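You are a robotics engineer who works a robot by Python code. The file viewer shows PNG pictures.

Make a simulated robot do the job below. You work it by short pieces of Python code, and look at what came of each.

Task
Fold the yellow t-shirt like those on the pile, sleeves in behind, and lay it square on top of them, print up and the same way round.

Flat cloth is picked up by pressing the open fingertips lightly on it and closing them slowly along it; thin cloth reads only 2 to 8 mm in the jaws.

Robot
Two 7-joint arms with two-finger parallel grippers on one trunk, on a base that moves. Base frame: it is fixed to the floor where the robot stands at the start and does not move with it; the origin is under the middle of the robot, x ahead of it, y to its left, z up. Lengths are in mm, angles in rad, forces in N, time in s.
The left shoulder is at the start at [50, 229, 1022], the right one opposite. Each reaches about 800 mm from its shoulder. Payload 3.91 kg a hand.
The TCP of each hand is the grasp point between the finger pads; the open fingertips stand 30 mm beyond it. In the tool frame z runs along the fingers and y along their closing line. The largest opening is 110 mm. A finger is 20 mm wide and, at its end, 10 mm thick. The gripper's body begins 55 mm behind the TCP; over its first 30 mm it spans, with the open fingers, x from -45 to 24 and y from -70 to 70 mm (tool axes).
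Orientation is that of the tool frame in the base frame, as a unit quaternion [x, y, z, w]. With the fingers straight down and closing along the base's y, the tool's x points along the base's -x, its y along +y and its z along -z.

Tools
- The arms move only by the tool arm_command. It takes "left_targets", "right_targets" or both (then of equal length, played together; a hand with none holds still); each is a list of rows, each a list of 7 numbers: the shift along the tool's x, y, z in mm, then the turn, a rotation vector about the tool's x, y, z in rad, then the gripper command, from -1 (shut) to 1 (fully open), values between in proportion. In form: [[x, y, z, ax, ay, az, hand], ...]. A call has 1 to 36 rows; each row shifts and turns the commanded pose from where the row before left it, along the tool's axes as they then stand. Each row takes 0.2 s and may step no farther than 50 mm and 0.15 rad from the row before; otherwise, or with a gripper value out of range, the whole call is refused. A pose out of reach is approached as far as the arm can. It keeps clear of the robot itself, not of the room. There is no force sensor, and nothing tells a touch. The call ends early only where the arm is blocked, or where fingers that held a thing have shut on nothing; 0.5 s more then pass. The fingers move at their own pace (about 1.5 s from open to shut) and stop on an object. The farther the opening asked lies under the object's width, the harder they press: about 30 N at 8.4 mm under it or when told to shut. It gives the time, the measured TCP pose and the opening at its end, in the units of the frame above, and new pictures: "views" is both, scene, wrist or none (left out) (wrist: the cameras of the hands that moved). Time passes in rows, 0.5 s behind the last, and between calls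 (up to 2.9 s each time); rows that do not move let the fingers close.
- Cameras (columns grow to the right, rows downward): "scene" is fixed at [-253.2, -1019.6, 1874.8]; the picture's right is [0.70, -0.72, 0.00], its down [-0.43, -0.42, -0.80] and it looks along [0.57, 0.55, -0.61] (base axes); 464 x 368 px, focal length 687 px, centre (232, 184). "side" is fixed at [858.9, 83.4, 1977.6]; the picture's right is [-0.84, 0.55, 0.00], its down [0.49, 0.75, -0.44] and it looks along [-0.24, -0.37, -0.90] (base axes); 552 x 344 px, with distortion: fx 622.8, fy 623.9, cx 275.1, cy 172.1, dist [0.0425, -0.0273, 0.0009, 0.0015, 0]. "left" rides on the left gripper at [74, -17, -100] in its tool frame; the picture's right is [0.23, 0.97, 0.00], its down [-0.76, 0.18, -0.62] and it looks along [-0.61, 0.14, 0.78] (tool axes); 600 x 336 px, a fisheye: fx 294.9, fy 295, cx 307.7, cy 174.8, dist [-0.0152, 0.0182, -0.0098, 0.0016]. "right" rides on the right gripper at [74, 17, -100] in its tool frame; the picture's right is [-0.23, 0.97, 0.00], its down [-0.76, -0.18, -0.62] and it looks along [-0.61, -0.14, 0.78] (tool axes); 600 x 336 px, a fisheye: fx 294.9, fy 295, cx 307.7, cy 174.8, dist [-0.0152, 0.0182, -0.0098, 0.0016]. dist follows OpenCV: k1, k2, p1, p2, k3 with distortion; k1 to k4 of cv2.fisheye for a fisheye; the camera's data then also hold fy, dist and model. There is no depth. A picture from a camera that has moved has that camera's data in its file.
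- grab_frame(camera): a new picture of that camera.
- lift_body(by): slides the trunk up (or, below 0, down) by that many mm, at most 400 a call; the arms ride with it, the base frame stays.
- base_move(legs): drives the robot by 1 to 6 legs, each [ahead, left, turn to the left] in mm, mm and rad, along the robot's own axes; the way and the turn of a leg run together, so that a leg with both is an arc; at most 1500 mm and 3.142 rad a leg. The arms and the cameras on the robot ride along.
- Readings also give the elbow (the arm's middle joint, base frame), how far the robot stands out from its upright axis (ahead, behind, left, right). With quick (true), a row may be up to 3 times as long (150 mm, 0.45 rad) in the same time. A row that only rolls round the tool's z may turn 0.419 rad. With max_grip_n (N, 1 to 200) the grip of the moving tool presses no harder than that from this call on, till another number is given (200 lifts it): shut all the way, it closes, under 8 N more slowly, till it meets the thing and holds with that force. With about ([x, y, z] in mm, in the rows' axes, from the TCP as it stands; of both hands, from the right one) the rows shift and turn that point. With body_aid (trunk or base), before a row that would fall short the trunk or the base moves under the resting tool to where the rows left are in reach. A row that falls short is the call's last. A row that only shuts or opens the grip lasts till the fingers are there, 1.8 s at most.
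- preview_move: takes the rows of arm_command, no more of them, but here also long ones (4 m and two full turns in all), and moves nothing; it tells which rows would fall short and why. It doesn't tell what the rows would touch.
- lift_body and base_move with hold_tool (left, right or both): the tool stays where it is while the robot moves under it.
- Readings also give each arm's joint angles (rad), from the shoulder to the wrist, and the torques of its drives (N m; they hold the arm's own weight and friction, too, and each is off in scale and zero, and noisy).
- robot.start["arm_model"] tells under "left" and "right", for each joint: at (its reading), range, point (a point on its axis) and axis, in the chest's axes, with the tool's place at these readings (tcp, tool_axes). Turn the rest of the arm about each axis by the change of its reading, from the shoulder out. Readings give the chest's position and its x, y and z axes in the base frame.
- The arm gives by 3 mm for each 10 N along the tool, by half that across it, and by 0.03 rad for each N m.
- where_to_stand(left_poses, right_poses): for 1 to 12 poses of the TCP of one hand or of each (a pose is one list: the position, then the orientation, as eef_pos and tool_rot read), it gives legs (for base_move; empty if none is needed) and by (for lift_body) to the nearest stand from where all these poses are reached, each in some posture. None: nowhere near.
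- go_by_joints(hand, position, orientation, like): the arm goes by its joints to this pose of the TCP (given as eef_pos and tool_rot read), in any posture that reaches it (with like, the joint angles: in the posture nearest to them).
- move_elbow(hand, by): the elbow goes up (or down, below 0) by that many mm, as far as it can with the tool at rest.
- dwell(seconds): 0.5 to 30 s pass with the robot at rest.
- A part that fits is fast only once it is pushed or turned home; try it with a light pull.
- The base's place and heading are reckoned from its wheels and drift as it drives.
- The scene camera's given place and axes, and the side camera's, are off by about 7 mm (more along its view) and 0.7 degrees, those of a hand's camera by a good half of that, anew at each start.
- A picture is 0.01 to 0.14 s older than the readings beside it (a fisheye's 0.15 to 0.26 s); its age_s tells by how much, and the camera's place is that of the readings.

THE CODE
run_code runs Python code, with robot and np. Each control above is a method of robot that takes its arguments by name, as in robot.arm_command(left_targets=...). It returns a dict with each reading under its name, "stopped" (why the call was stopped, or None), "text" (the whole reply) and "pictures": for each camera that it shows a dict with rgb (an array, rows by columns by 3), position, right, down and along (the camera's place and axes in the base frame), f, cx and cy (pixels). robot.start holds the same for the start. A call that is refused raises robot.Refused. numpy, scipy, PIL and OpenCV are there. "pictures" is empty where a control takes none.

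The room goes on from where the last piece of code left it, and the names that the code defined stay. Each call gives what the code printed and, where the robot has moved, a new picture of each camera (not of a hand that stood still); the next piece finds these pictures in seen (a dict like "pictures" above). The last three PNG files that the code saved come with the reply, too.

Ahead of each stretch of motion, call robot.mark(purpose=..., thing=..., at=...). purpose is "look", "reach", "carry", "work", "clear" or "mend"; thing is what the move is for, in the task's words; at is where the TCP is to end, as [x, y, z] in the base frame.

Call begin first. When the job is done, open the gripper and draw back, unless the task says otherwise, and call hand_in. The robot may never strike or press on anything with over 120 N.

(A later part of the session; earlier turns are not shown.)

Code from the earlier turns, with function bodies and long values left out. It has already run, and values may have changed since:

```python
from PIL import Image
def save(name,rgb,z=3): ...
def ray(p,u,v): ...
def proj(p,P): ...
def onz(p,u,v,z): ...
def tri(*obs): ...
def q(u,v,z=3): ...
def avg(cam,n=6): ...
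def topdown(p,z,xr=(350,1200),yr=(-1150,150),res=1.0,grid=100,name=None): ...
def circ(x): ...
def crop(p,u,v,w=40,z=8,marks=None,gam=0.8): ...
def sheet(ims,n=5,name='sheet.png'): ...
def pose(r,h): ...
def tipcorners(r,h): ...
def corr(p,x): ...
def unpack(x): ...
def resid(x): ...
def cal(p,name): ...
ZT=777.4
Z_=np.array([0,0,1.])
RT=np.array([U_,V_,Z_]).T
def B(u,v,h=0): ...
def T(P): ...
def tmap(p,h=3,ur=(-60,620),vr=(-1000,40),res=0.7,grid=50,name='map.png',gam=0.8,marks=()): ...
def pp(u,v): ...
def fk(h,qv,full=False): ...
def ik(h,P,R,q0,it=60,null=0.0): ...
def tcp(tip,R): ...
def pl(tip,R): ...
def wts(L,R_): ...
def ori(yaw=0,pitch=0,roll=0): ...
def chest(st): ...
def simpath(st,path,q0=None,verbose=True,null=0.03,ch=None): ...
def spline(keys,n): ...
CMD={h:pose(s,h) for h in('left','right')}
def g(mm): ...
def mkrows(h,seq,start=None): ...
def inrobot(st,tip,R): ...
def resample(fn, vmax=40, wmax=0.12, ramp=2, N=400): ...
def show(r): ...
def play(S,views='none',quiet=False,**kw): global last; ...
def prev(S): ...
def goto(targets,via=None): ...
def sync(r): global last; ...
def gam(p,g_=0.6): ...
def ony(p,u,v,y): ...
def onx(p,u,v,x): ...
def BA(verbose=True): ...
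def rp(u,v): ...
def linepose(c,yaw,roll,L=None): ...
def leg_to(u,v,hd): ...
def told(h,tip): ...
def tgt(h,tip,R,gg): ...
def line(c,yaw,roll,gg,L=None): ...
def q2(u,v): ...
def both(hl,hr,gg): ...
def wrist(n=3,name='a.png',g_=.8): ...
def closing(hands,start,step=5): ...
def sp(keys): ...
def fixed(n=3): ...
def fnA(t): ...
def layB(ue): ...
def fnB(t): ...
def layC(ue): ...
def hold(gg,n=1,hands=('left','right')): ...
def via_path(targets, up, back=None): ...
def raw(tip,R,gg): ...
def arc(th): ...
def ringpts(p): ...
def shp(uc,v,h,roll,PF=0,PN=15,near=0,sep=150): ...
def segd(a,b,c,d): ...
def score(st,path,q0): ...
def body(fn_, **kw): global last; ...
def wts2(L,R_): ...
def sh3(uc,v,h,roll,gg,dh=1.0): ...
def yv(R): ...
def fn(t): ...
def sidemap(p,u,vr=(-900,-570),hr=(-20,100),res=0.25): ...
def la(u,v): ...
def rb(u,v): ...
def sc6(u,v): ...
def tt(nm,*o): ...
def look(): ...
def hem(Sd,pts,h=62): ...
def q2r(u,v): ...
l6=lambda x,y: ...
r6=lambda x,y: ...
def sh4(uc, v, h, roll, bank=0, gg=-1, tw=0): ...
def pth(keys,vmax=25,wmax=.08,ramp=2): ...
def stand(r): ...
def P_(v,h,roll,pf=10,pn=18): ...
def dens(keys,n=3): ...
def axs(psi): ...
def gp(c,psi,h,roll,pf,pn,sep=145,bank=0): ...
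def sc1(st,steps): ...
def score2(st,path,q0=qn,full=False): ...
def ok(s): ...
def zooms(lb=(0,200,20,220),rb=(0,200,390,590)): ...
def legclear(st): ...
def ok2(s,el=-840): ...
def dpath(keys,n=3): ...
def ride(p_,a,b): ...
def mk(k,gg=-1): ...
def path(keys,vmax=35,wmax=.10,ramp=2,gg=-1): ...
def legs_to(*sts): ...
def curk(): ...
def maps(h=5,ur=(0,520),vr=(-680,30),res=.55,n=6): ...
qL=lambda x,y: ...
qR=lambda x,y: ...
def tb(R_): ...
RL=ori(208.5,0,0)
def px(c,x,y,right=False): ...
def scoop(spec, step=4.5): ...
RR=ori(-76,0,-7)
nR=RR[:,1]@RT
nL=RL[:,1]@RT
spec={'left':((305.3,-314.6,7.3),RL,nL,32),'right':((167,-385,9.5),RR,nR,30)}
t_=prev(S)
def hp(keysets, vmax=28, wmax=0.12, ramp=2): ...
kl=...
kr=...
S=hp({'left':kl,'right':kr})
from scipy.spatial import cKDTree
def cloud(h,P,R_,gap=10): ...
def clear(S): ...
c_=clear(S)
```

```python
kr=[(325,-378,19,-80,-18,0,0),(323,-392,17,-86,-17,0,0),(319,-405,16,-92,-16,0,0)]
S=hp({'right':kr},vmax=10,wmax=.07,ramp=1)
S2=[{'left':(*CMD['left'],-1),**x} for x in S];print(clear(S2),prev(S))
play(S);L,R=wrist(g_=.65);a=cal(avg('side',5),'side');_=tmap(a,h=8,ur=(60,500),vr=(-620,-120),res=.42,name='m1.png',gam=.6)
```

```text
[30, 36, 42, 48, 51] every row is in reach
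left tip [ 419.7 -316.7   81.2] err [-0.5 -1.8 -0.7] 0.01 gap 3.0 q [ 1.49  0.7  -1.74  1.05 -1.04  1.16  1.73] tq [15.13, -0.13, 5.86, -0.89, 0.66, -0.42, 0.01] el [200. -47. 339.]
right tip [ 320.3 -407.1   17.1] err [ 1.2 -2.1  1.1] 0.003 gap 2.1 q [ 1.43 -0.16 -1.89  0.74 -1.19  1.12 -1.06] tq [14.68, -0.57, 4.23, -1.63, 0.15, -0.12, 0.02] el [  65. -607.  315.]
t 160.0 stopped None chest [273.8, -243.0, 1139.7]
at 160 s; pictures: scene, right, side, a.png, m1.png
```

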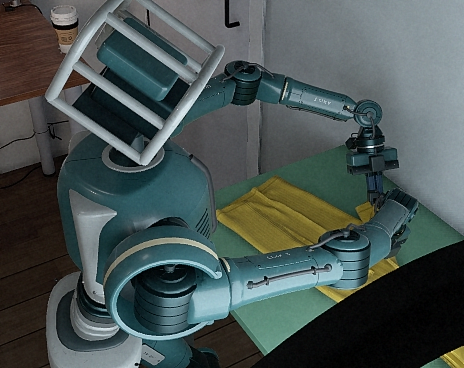

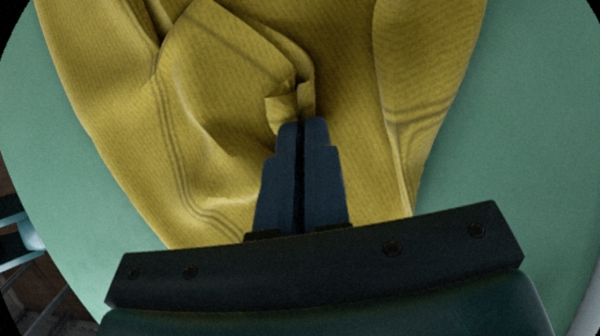

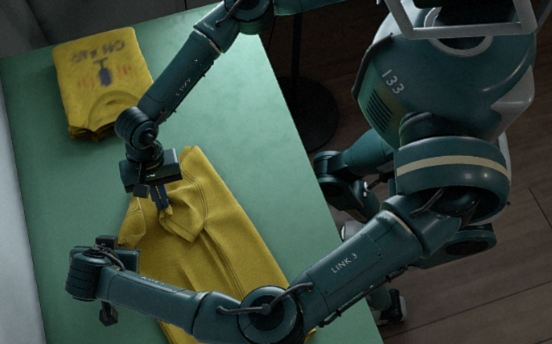

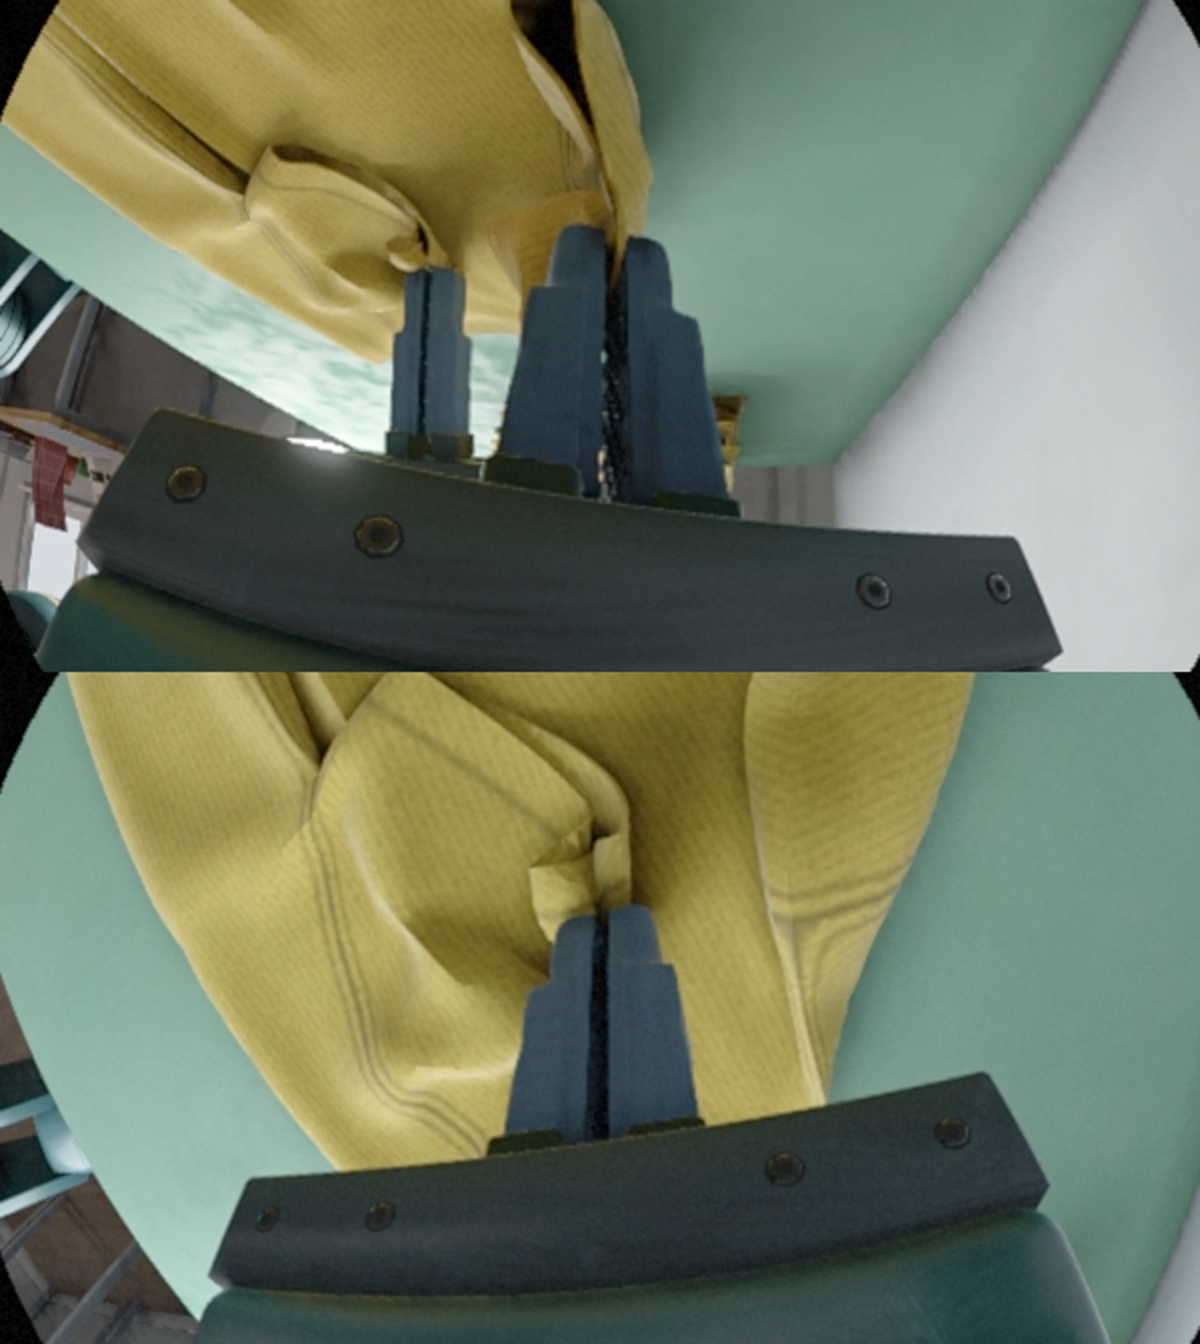

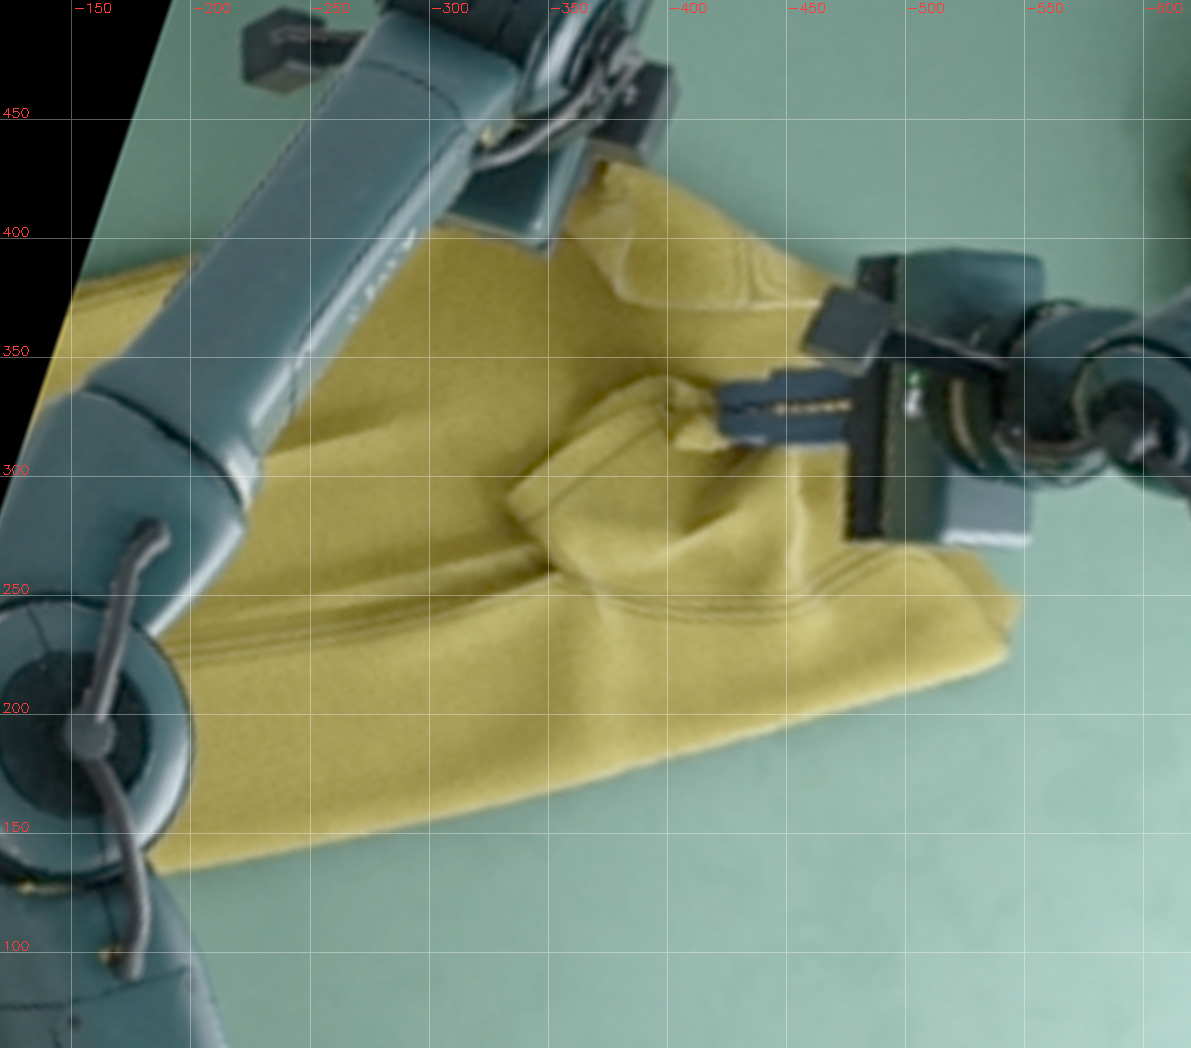

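```python
robot.mark(purpose='work',thing='yellow t-shirt',at=[float(x) for x in B(210,-381,55)])
S0=[{'left':(*CMD['left'],-1),'right':raw((319,-405,17+i*2),ori(-92,-16,0),g(gp_))} for i,gp_ in enumerate((14,24,26))]
kr=[(319,-405,21,-92,-16,0,26),(310,-425,70,-88,-14,-3,30),(250,-500,125,-65,-8,-6,36),(180,-540,150,-40,0,0,40),(140,-540,160,-20,8,0,44),(130,-535,160,-10,10,0,44)]
kl=[(420,-315,82,250,28,-4,0),(416,-317,88,250,27,-4,0),(372,-335,124,250,18,-6,0),(302,-360,119,250,10,-14,0),(246,-378,72,250,4,-22,0),(222,-385,29,250,0,-26,0)]
S=S0+hp({'left':kl,'right':kr},vmax=32,wmax=.13);c_=clear(S);t_=prev(S);print(len(S),t_,c_)
if 'every row' in t_ and min(c_)>=22:
    play(S);L,R=wrist(g_=.65);a,b=maps(h=8,ur=(40,500),vr=(-620,20),res=.5)
```

```text
19 every row is in reach [51, 51, 50, 50, 58, 76, 86, 98, 109, 116, 119, 113, 101, 88, 77, 69, 56, 44, 42]
left tip [ 222.  -385.8   27.7] err [-0.2 -0.8 -1.4] 0.005 gap 3.0 q [ 1.05  0.63 -1.5   2.1  -2.5   1.52  3.01] tq [10.98, -0.42, 5.27, 2.41, -0.12, -0.22, -0.01] el [174. -56. 233.]
right tip [ 132.2 -537.4  161. ] err [ 2.2 -2.3  1. ] 0.005 gap 42.6 q [ 1.98  0.51 -1.94  2.1  -1.52  1.23 -1.75] tq [10.84, -0.29, 6.02, -2.25, -0.03, 0.15, 0.03] el [ -37. -787.  466.]
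t 164.3 stopped None chest [273.4, -243.0, 1138.6]
at 165 s; pictures: scene, right, left, side, a.png, m1.png, m2.png
```

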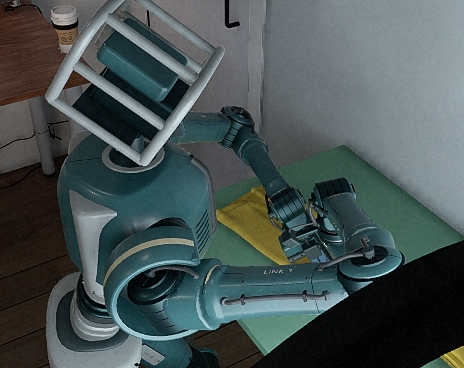

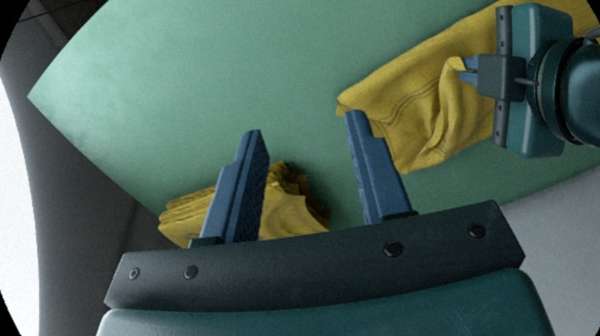

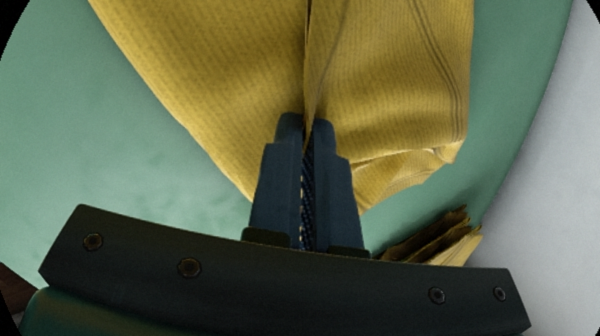

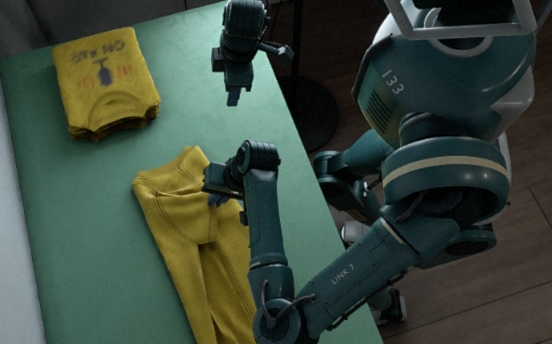

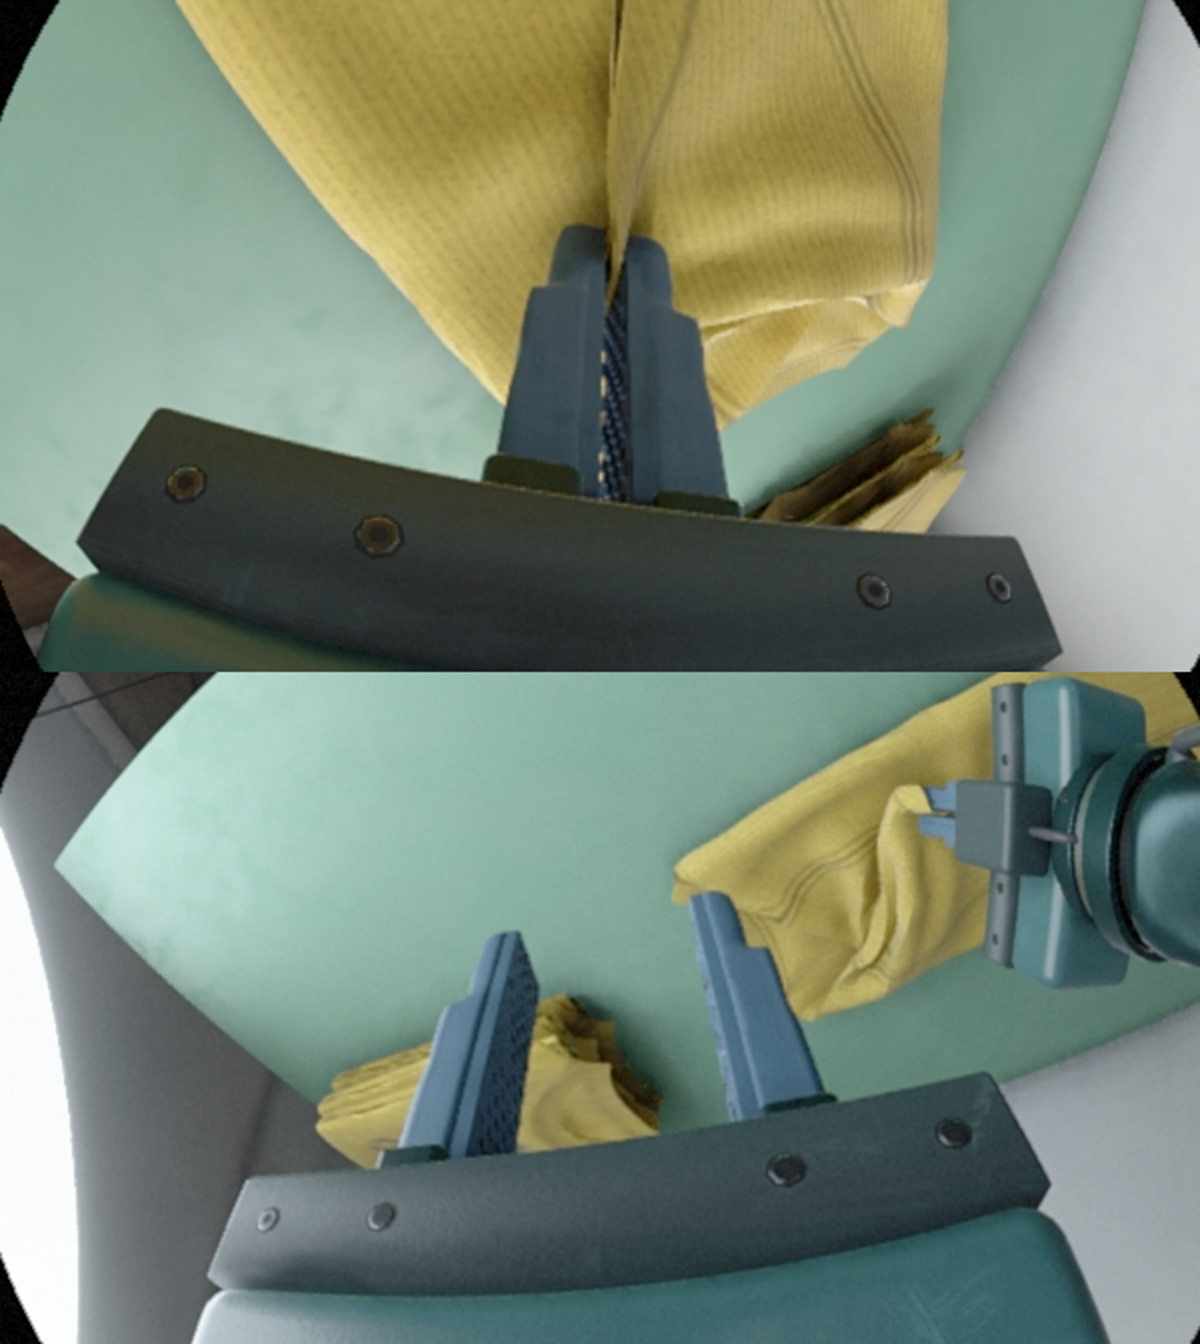

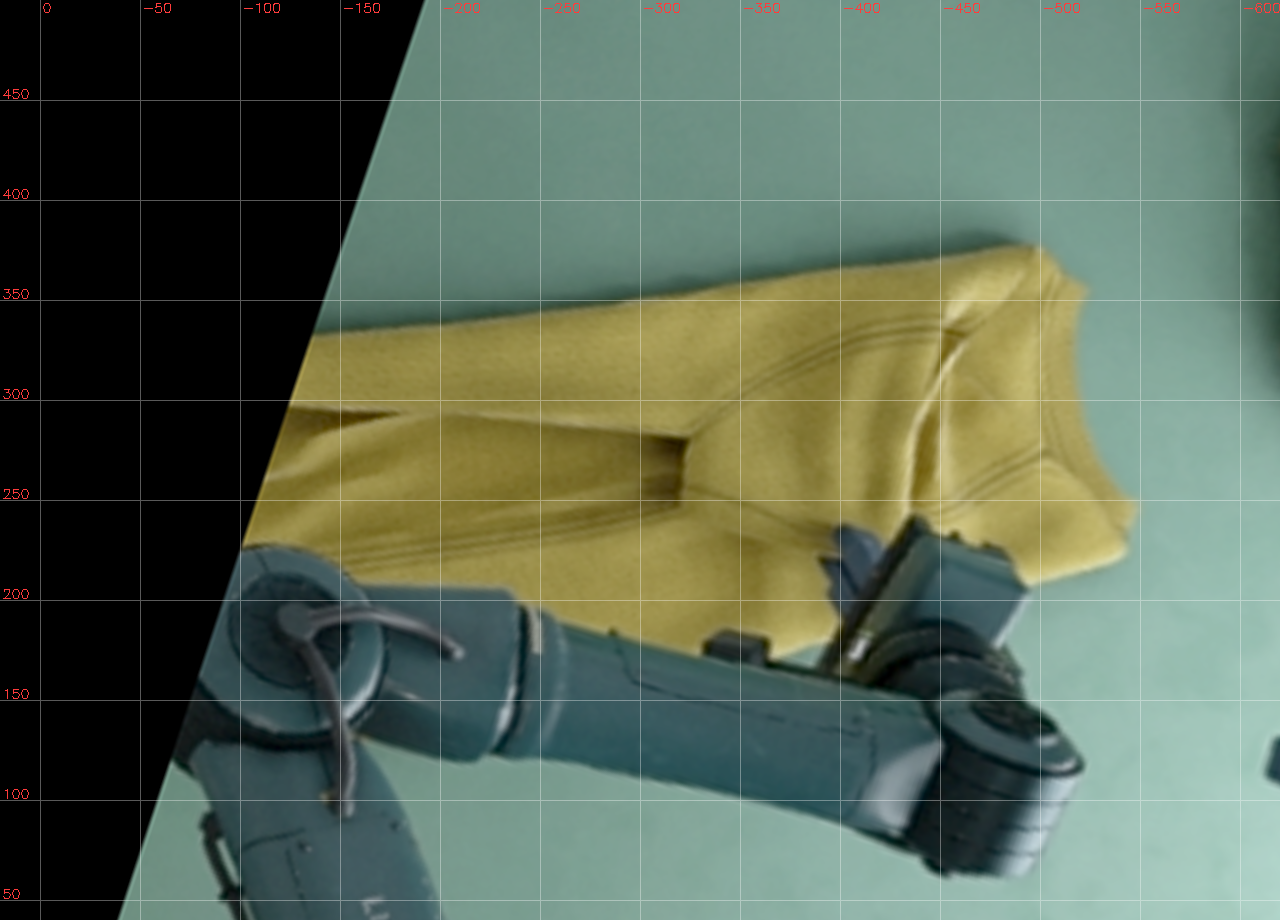

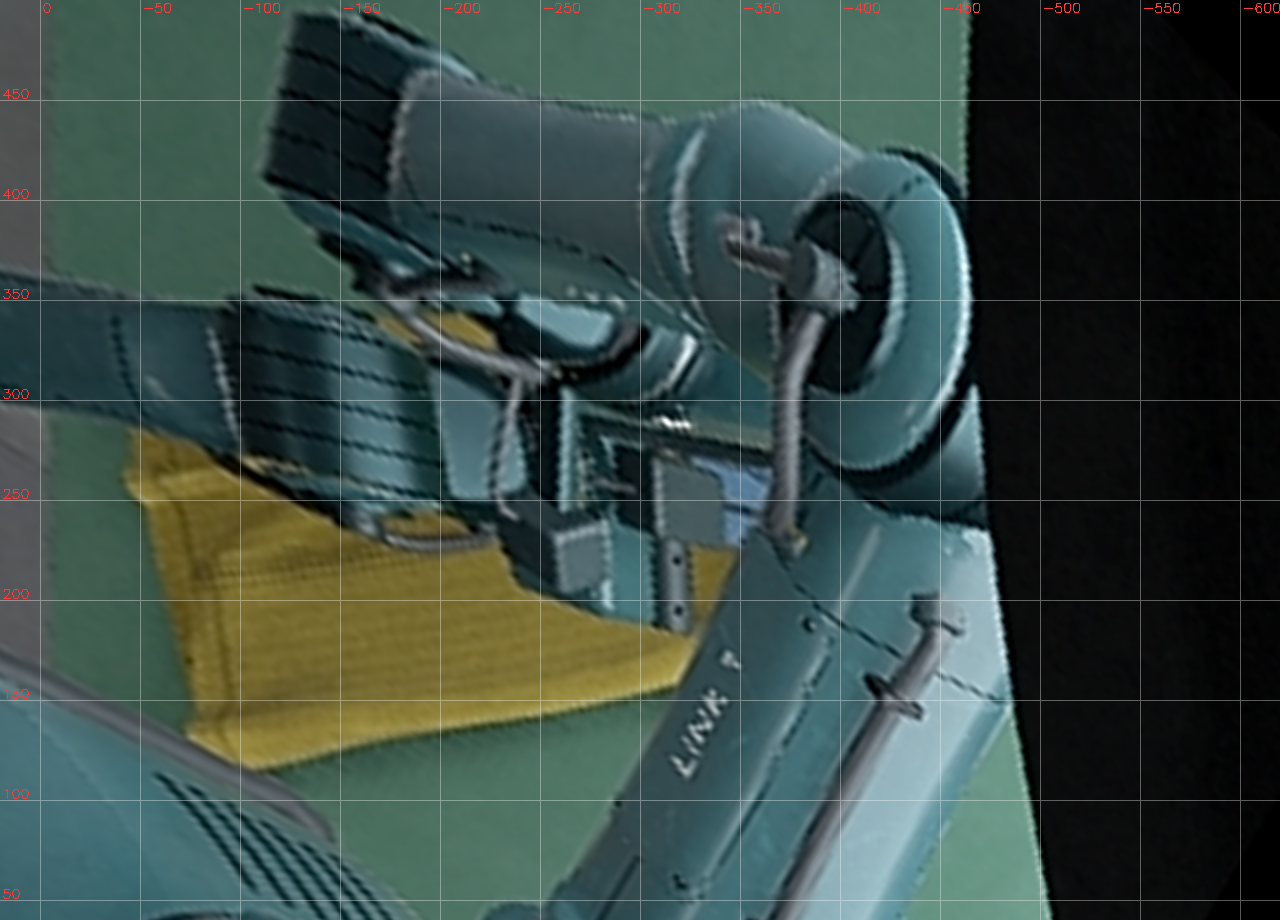

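```python
robot.mark(purpose='reach',thing='yellow t-shirt',at=[float(x) for x in B(280,-50,110)])
S0=[{'left':raw((222-i*2,-385+i*.7,27+i*1.5),ori(250,0,-26),g(gp_))} for i,gp_ in enumerate((14,24,26))]
kl=[(218,-383.6,30,250,0,-26,26),(200,-372,70,250,0,-24,28),(215,-280,110,258,0,-14,32),(260,-130,105,274,0,-4,34),(278,-55,80,282,0,0,34)]
S=S0+hp({'left':kl},vmax=42,wmax=.13);t_=prev(S);print(len(S),t_,clear([{'right':(*CMD['right'],0),**x} for x in S]))
if 'every row' in t_:
    play(S);L,R=wrist(g_=.65);a,b=maps(h=8,ur=(40,500),vr=(-620,20),res=.5)
```

```text
15 every row is in reach [42, 43, 43, 40, 42, 66, 98, 137, 173, 207, 242, 279, 317, 341, 352]
left tip [278.3 -55.7  77.9] err [ 0.2 -0.5 -2.1] 0.007 gap 33.6 q [ 0.92  1.46 -1.08  1.9  -1.68  1.44  2.53] tq [6.77, 4.7, 5.56, 0.49, 0.32, -0.35, 0.1] el [ 46. 134. 338.]
right tip [ 132.3 -537.5  161.2] err [ 2.3 -2.4  1.2] 0.004 gap 42.6 q [ 1.98  0.51 -1.94  2.1  -1.52  1.22 -1.74] tq [10.53, -0.39, 5.81, -2.14, -0.12, 0.04, -0.02] el [ -37. -786.  467.]
t 168.0 stopped None chest [273.5, -243.1, 1139.4]
at 168 s; pictures: scene, left, side, a.png, m1.png, m2.png
```

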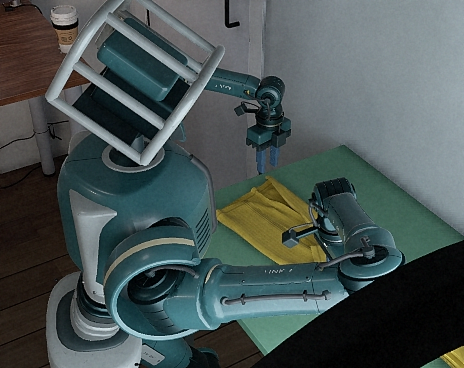

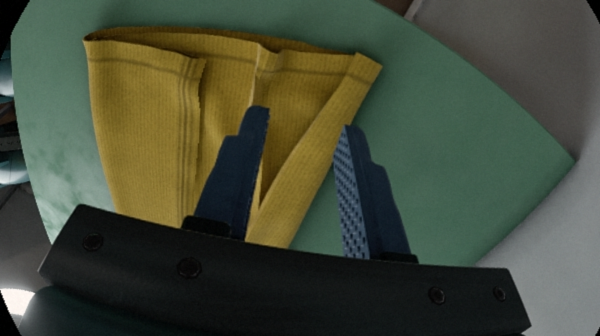

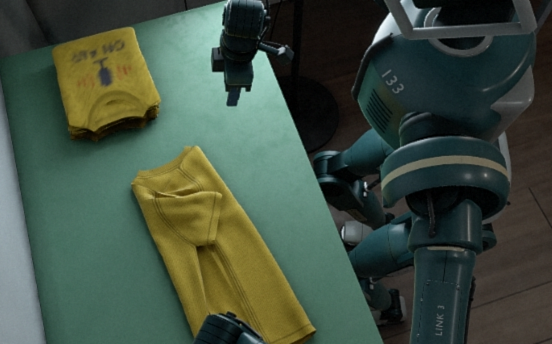

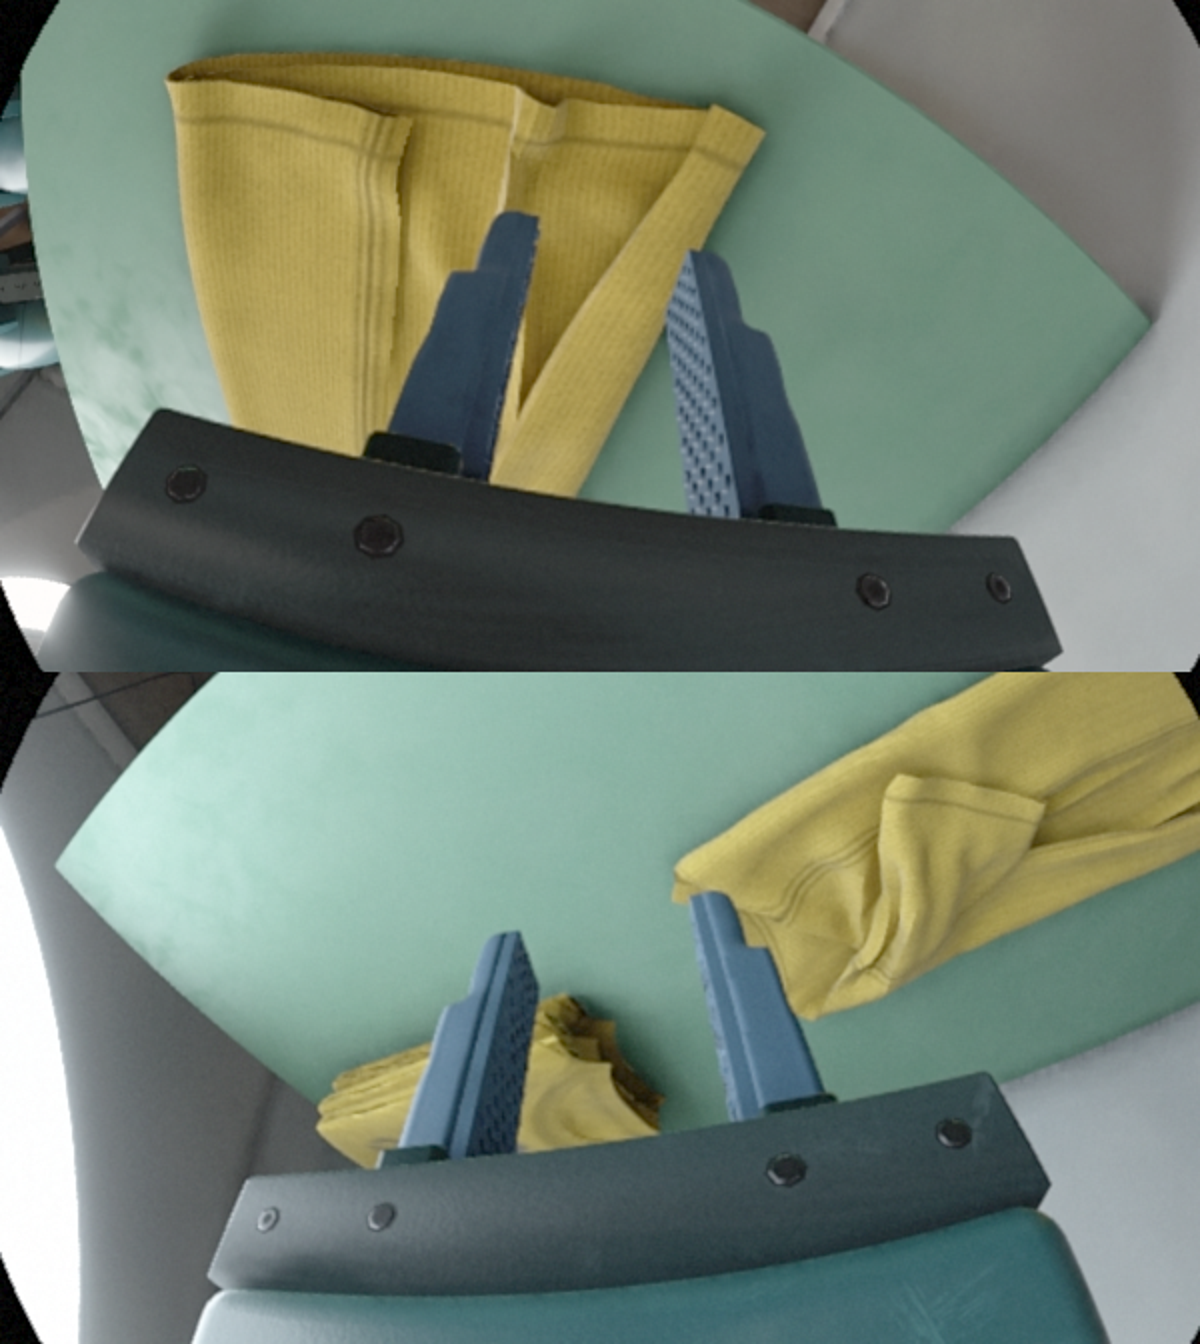

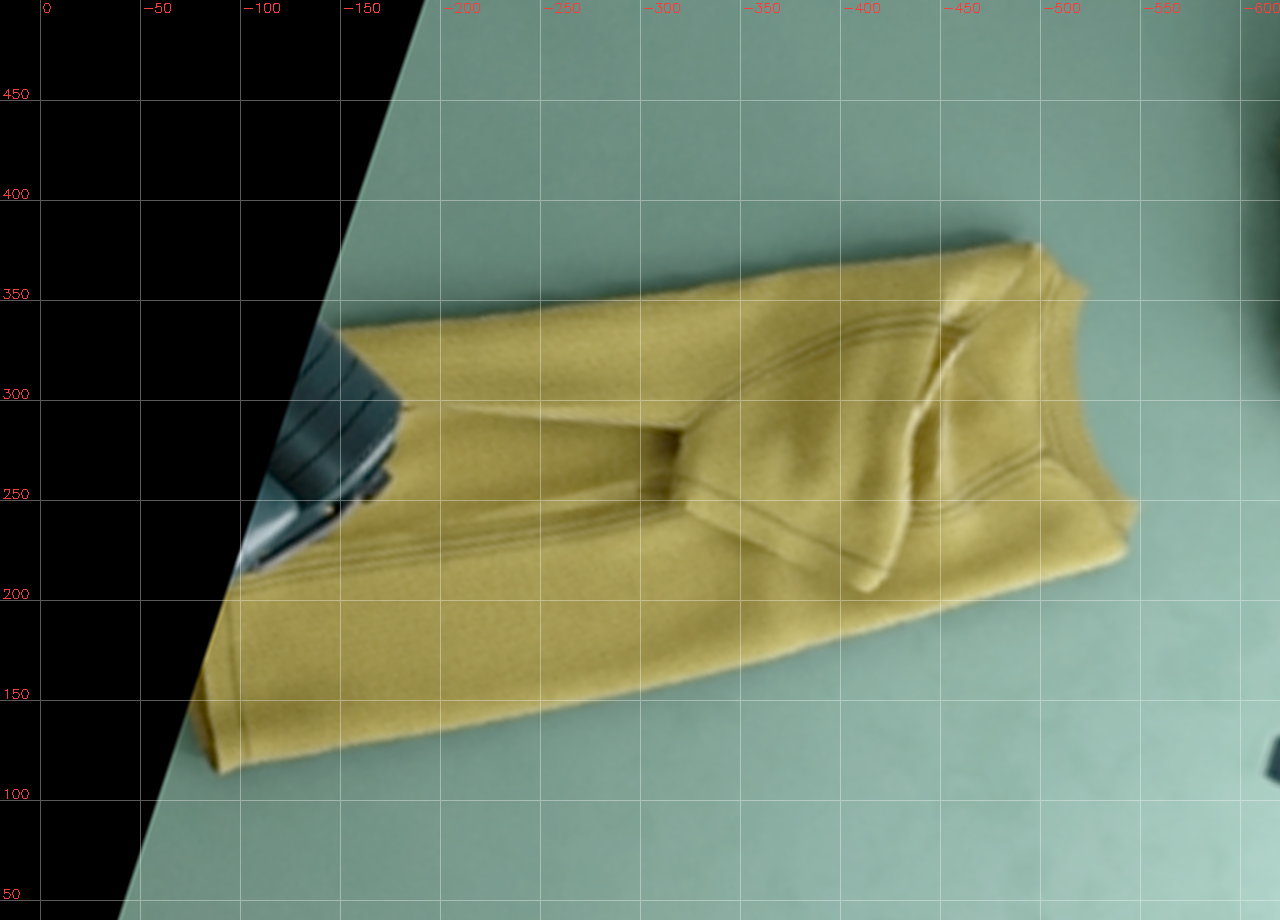

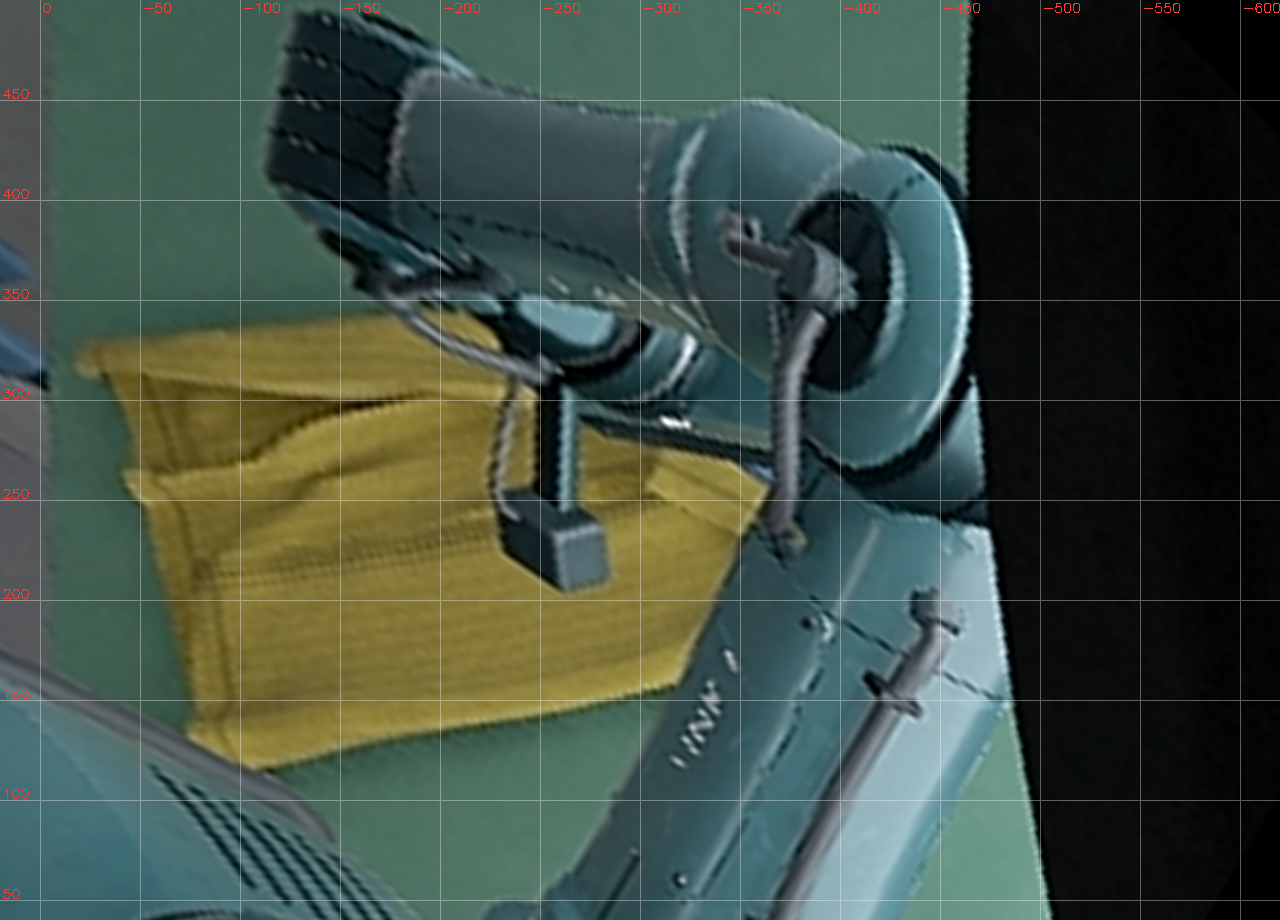

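```python
_=tmap(L,h=4,ur=(80,360),vr=(-220,10),res=.22,grid=10,name='m1.png',gam=.8)
Image.fromarray(gam(b,.9)[160:215,230:310]).resize((80*14,55*14),Image.BICUBIC).save('s.png')
for hh in(3,10,18,26):
    f=lambda c,x,y:T(onz(*px(c,x,y),ZT+hh))[:2].round(1).tolist()
    print(hh,'free',f(L,713,105),f(L,640,225),f(L,520,415),'outer',f(L,765,132),f(L,700,250),f(L,578,495),'near',f(L,166,80),f(L,412,118))
```

```text
3 free [301.1, -23.7] [299.7, -75.7] [293.1, -187.3] outer [321.9, -23.5] [324.8, -75.1] [341.7, -232.5] near [100.9, -85.6] [209.0, -69.6]
10 free [299.2, -22.5] [297.9, -72.6] [291.5, -180.2] outer [319.3, -22.3] [322.1, -72.1] [338.4, -223.8] near [106.2, -82.2] [210.5, -66.8]
18 free [297.1, -21.2] [295.8, -69.1] [289.7, -172.1] outer [316.3, -21.0] [319.0, -68.6] [334.6, -213.8] near [112.4, -78.3] [212.1, -63.6]
26 free [295.0, -19.9] [293.7, -65.7] [287.9, -164.0] outer [313.3, -19.7] [315.8, -65.2] [330.8, -203.8] near [118.5, -74.4] [213.8, -60.3]
at 168 s; pictures: m1.png, s.png
```

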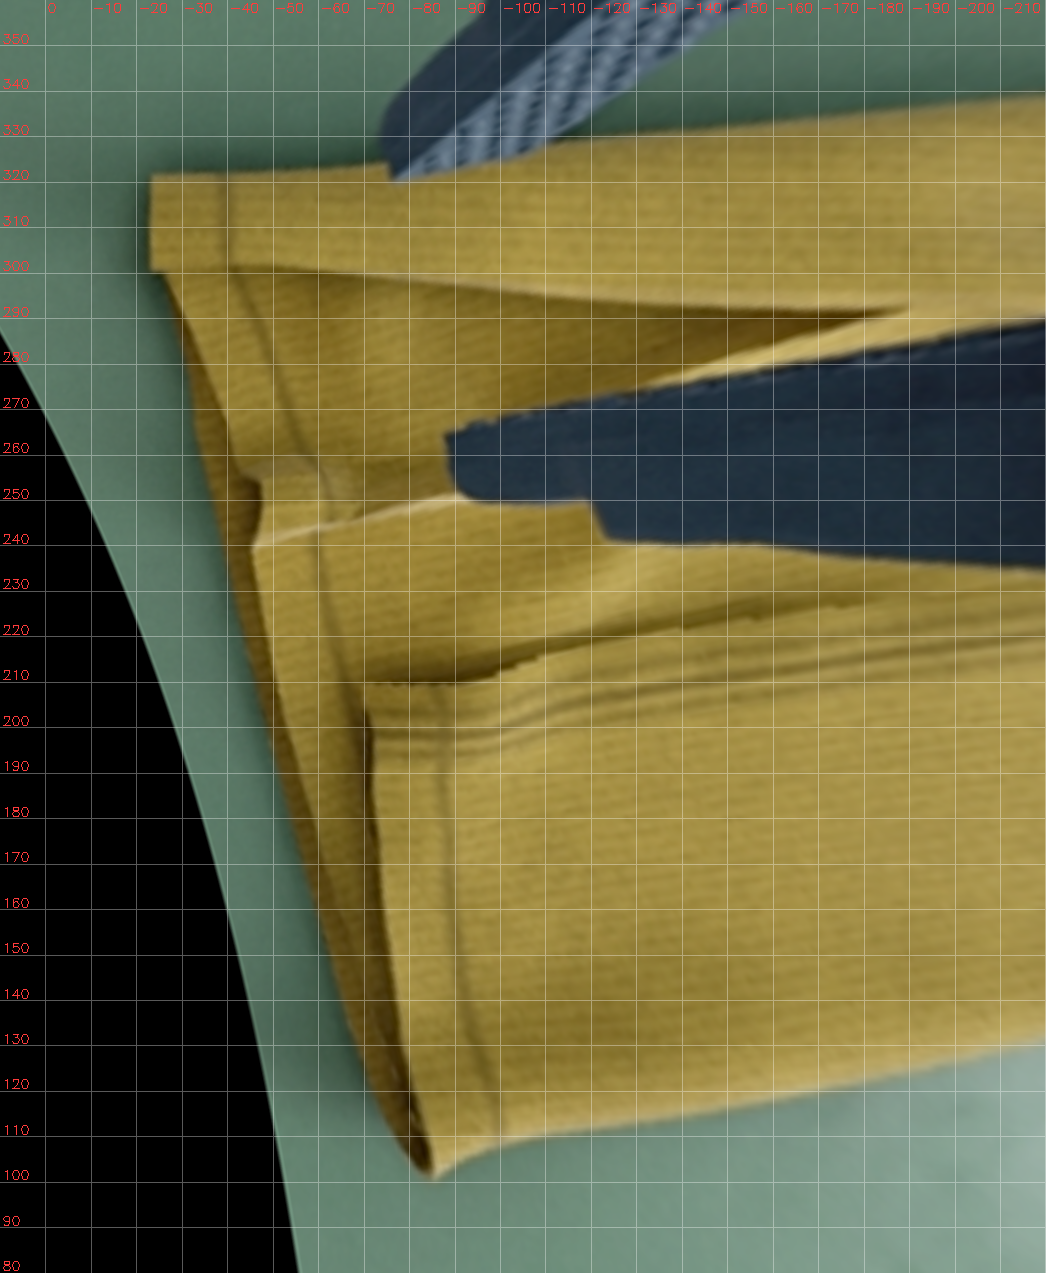

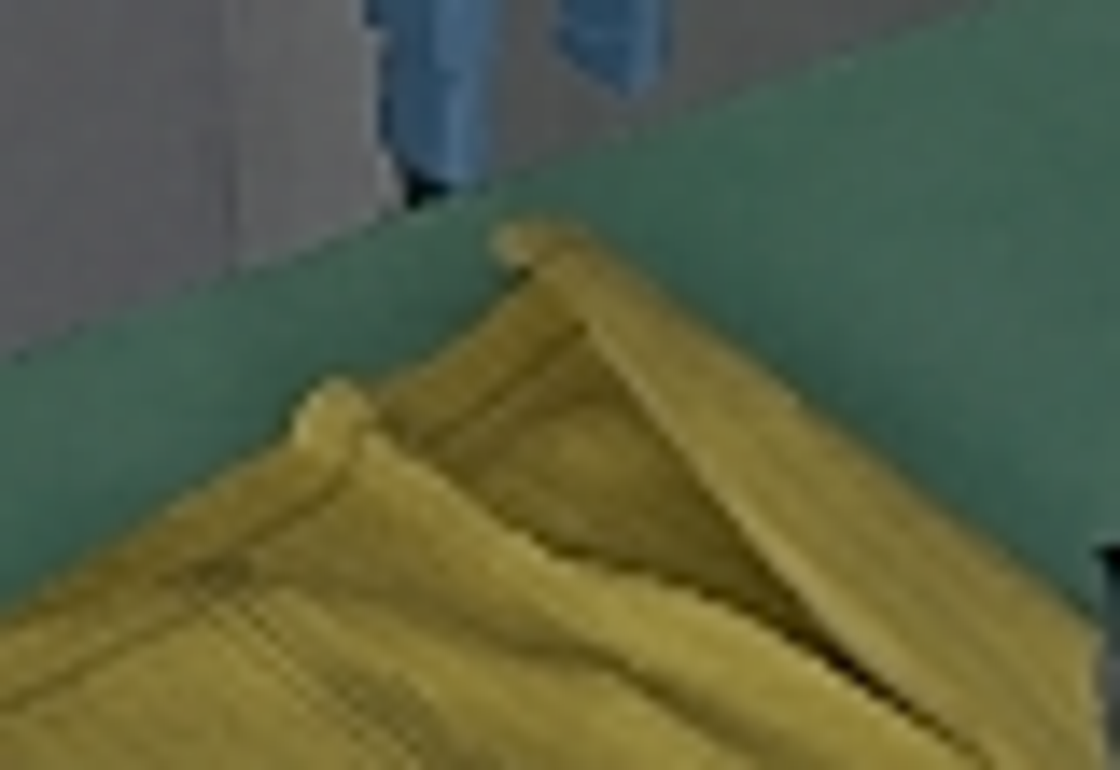

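```python
RL=ori(274,0,0);nL=RL[:,1]@RT;print(nL)
nin=-nL if nL[0]>0 else nL
S=scoop({'left':((292.5,-48,8.3),RL,nin,36)})
S=resample(via_path(S[0],{'left':-Z_*5},{'left':Z_*45}),vmax=22,wmax=.1)+S[1:]
t_=prev(S);print(len(S),t_)
if 'every row' in t_:
    robot.mark(purpose='reach',thing='yellow t-shirt',at=[float(x) for x in B(294,-48,38)])
    play(S);L,R=wrist(g_=.65)
```

```text
[0.998 0.07  0.   ]
15 every row is in reach
left tip [294.8 -49.4   7.2] err [ 0.8 -1.5 -1.1] 0.003 gap 4.5 q [ 0.88  1.37 -1.21  1.75 -1.76  1.28  2.35] tq [7.36, 5.09, 5.37, -0.08, 0.28, -0.28, 0.09] el [ 63. 122. 316.]
right tip [ 132.1 -537.2  161. ] err [ 2.1 -2.1  1. ] 0.004 gap 42.6 q [ 1.98  0.51 -1.94  2.1  -1.52  1.23 -1.74] tq [10.33, 0.2, 5.59, -1.84, -0.14, 0.05, 0.0] el [ -37. -786.  466.]
t 176.2 stopped None chest [273.7, -242.8, 1138.7]
at 176 s; pictures: scene, left, side, a.png
```

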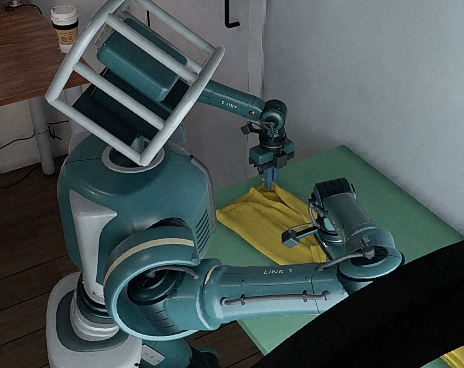

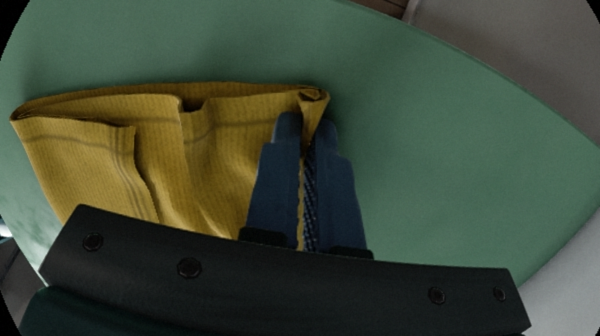

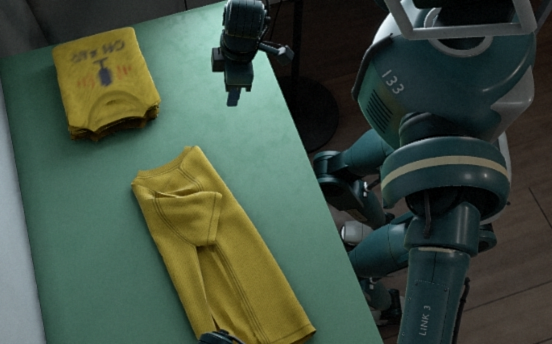

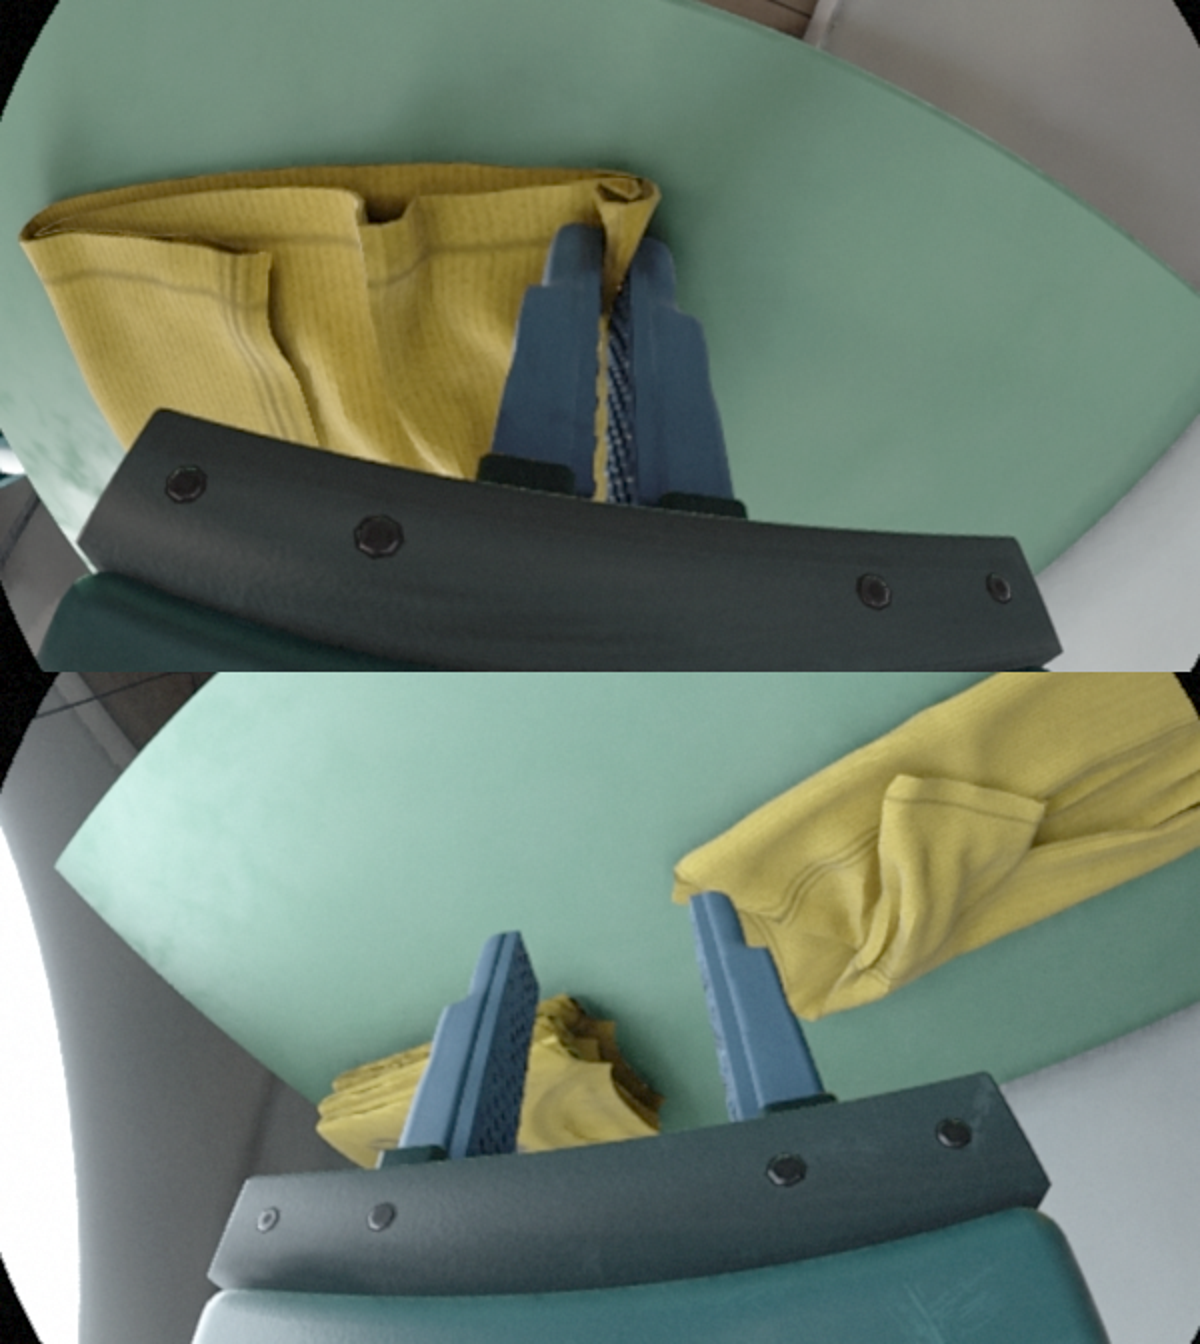

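```python
robot.mark(purpose='work',thing='yellow t-shirt',at=[float(x) for x in B(233,-62,46)])
kl=[(294,-48,8.3,274,0,0,0),(290,-49,30,276,0,-6,0),(268,-55,36,280,0,-16,0),(246,-61,18,283,0,-26,0)]
S=hp({'left':kl},vmax=20,wmax=.11);t_=prev(S);print(len(S),t_)
if 'every row' in t_:
    play(S);L,R=wrist(g_=.65);a,b=maps(h=8,ur=(40,500),vr=(-620,20),res=.5);_=tmap(L,h=6,ur=(80,360),vr=(-220,10),res=.25,grid=10,name='m2.png',gam=.8)
```

```text
7 every row is in reach
left tip [246.4 -62.5  15.8] err [ 0.3 -1.4 -2.3] 0.006 gap 3.0 q [-0.43  0.89  0.19  2.27 -2.62  1.47  2.53] tq [3.44, 5.85, 4.09, 3.17, -0.12, -0.35, 0.04] el [-77. 109. 179.]
right tip [ 132.3 -537.3  161. ] err [ 2.3 -2.2  1. ] 0.004 gap 42.6 q [ 1.98  0.51 -1.94  2.1  -1.52  1.23 -1.74] tq [10.71, -0.09, 5.98, -1.88, -0.13, 0.05, 0.01] el [ -37. -786.  466.]
t 179.7 stopped None chest [273.8, -242.8, 1139.0]
at 180 s; pictures: scene, left, side, a.png, m1.png, m2.png
```

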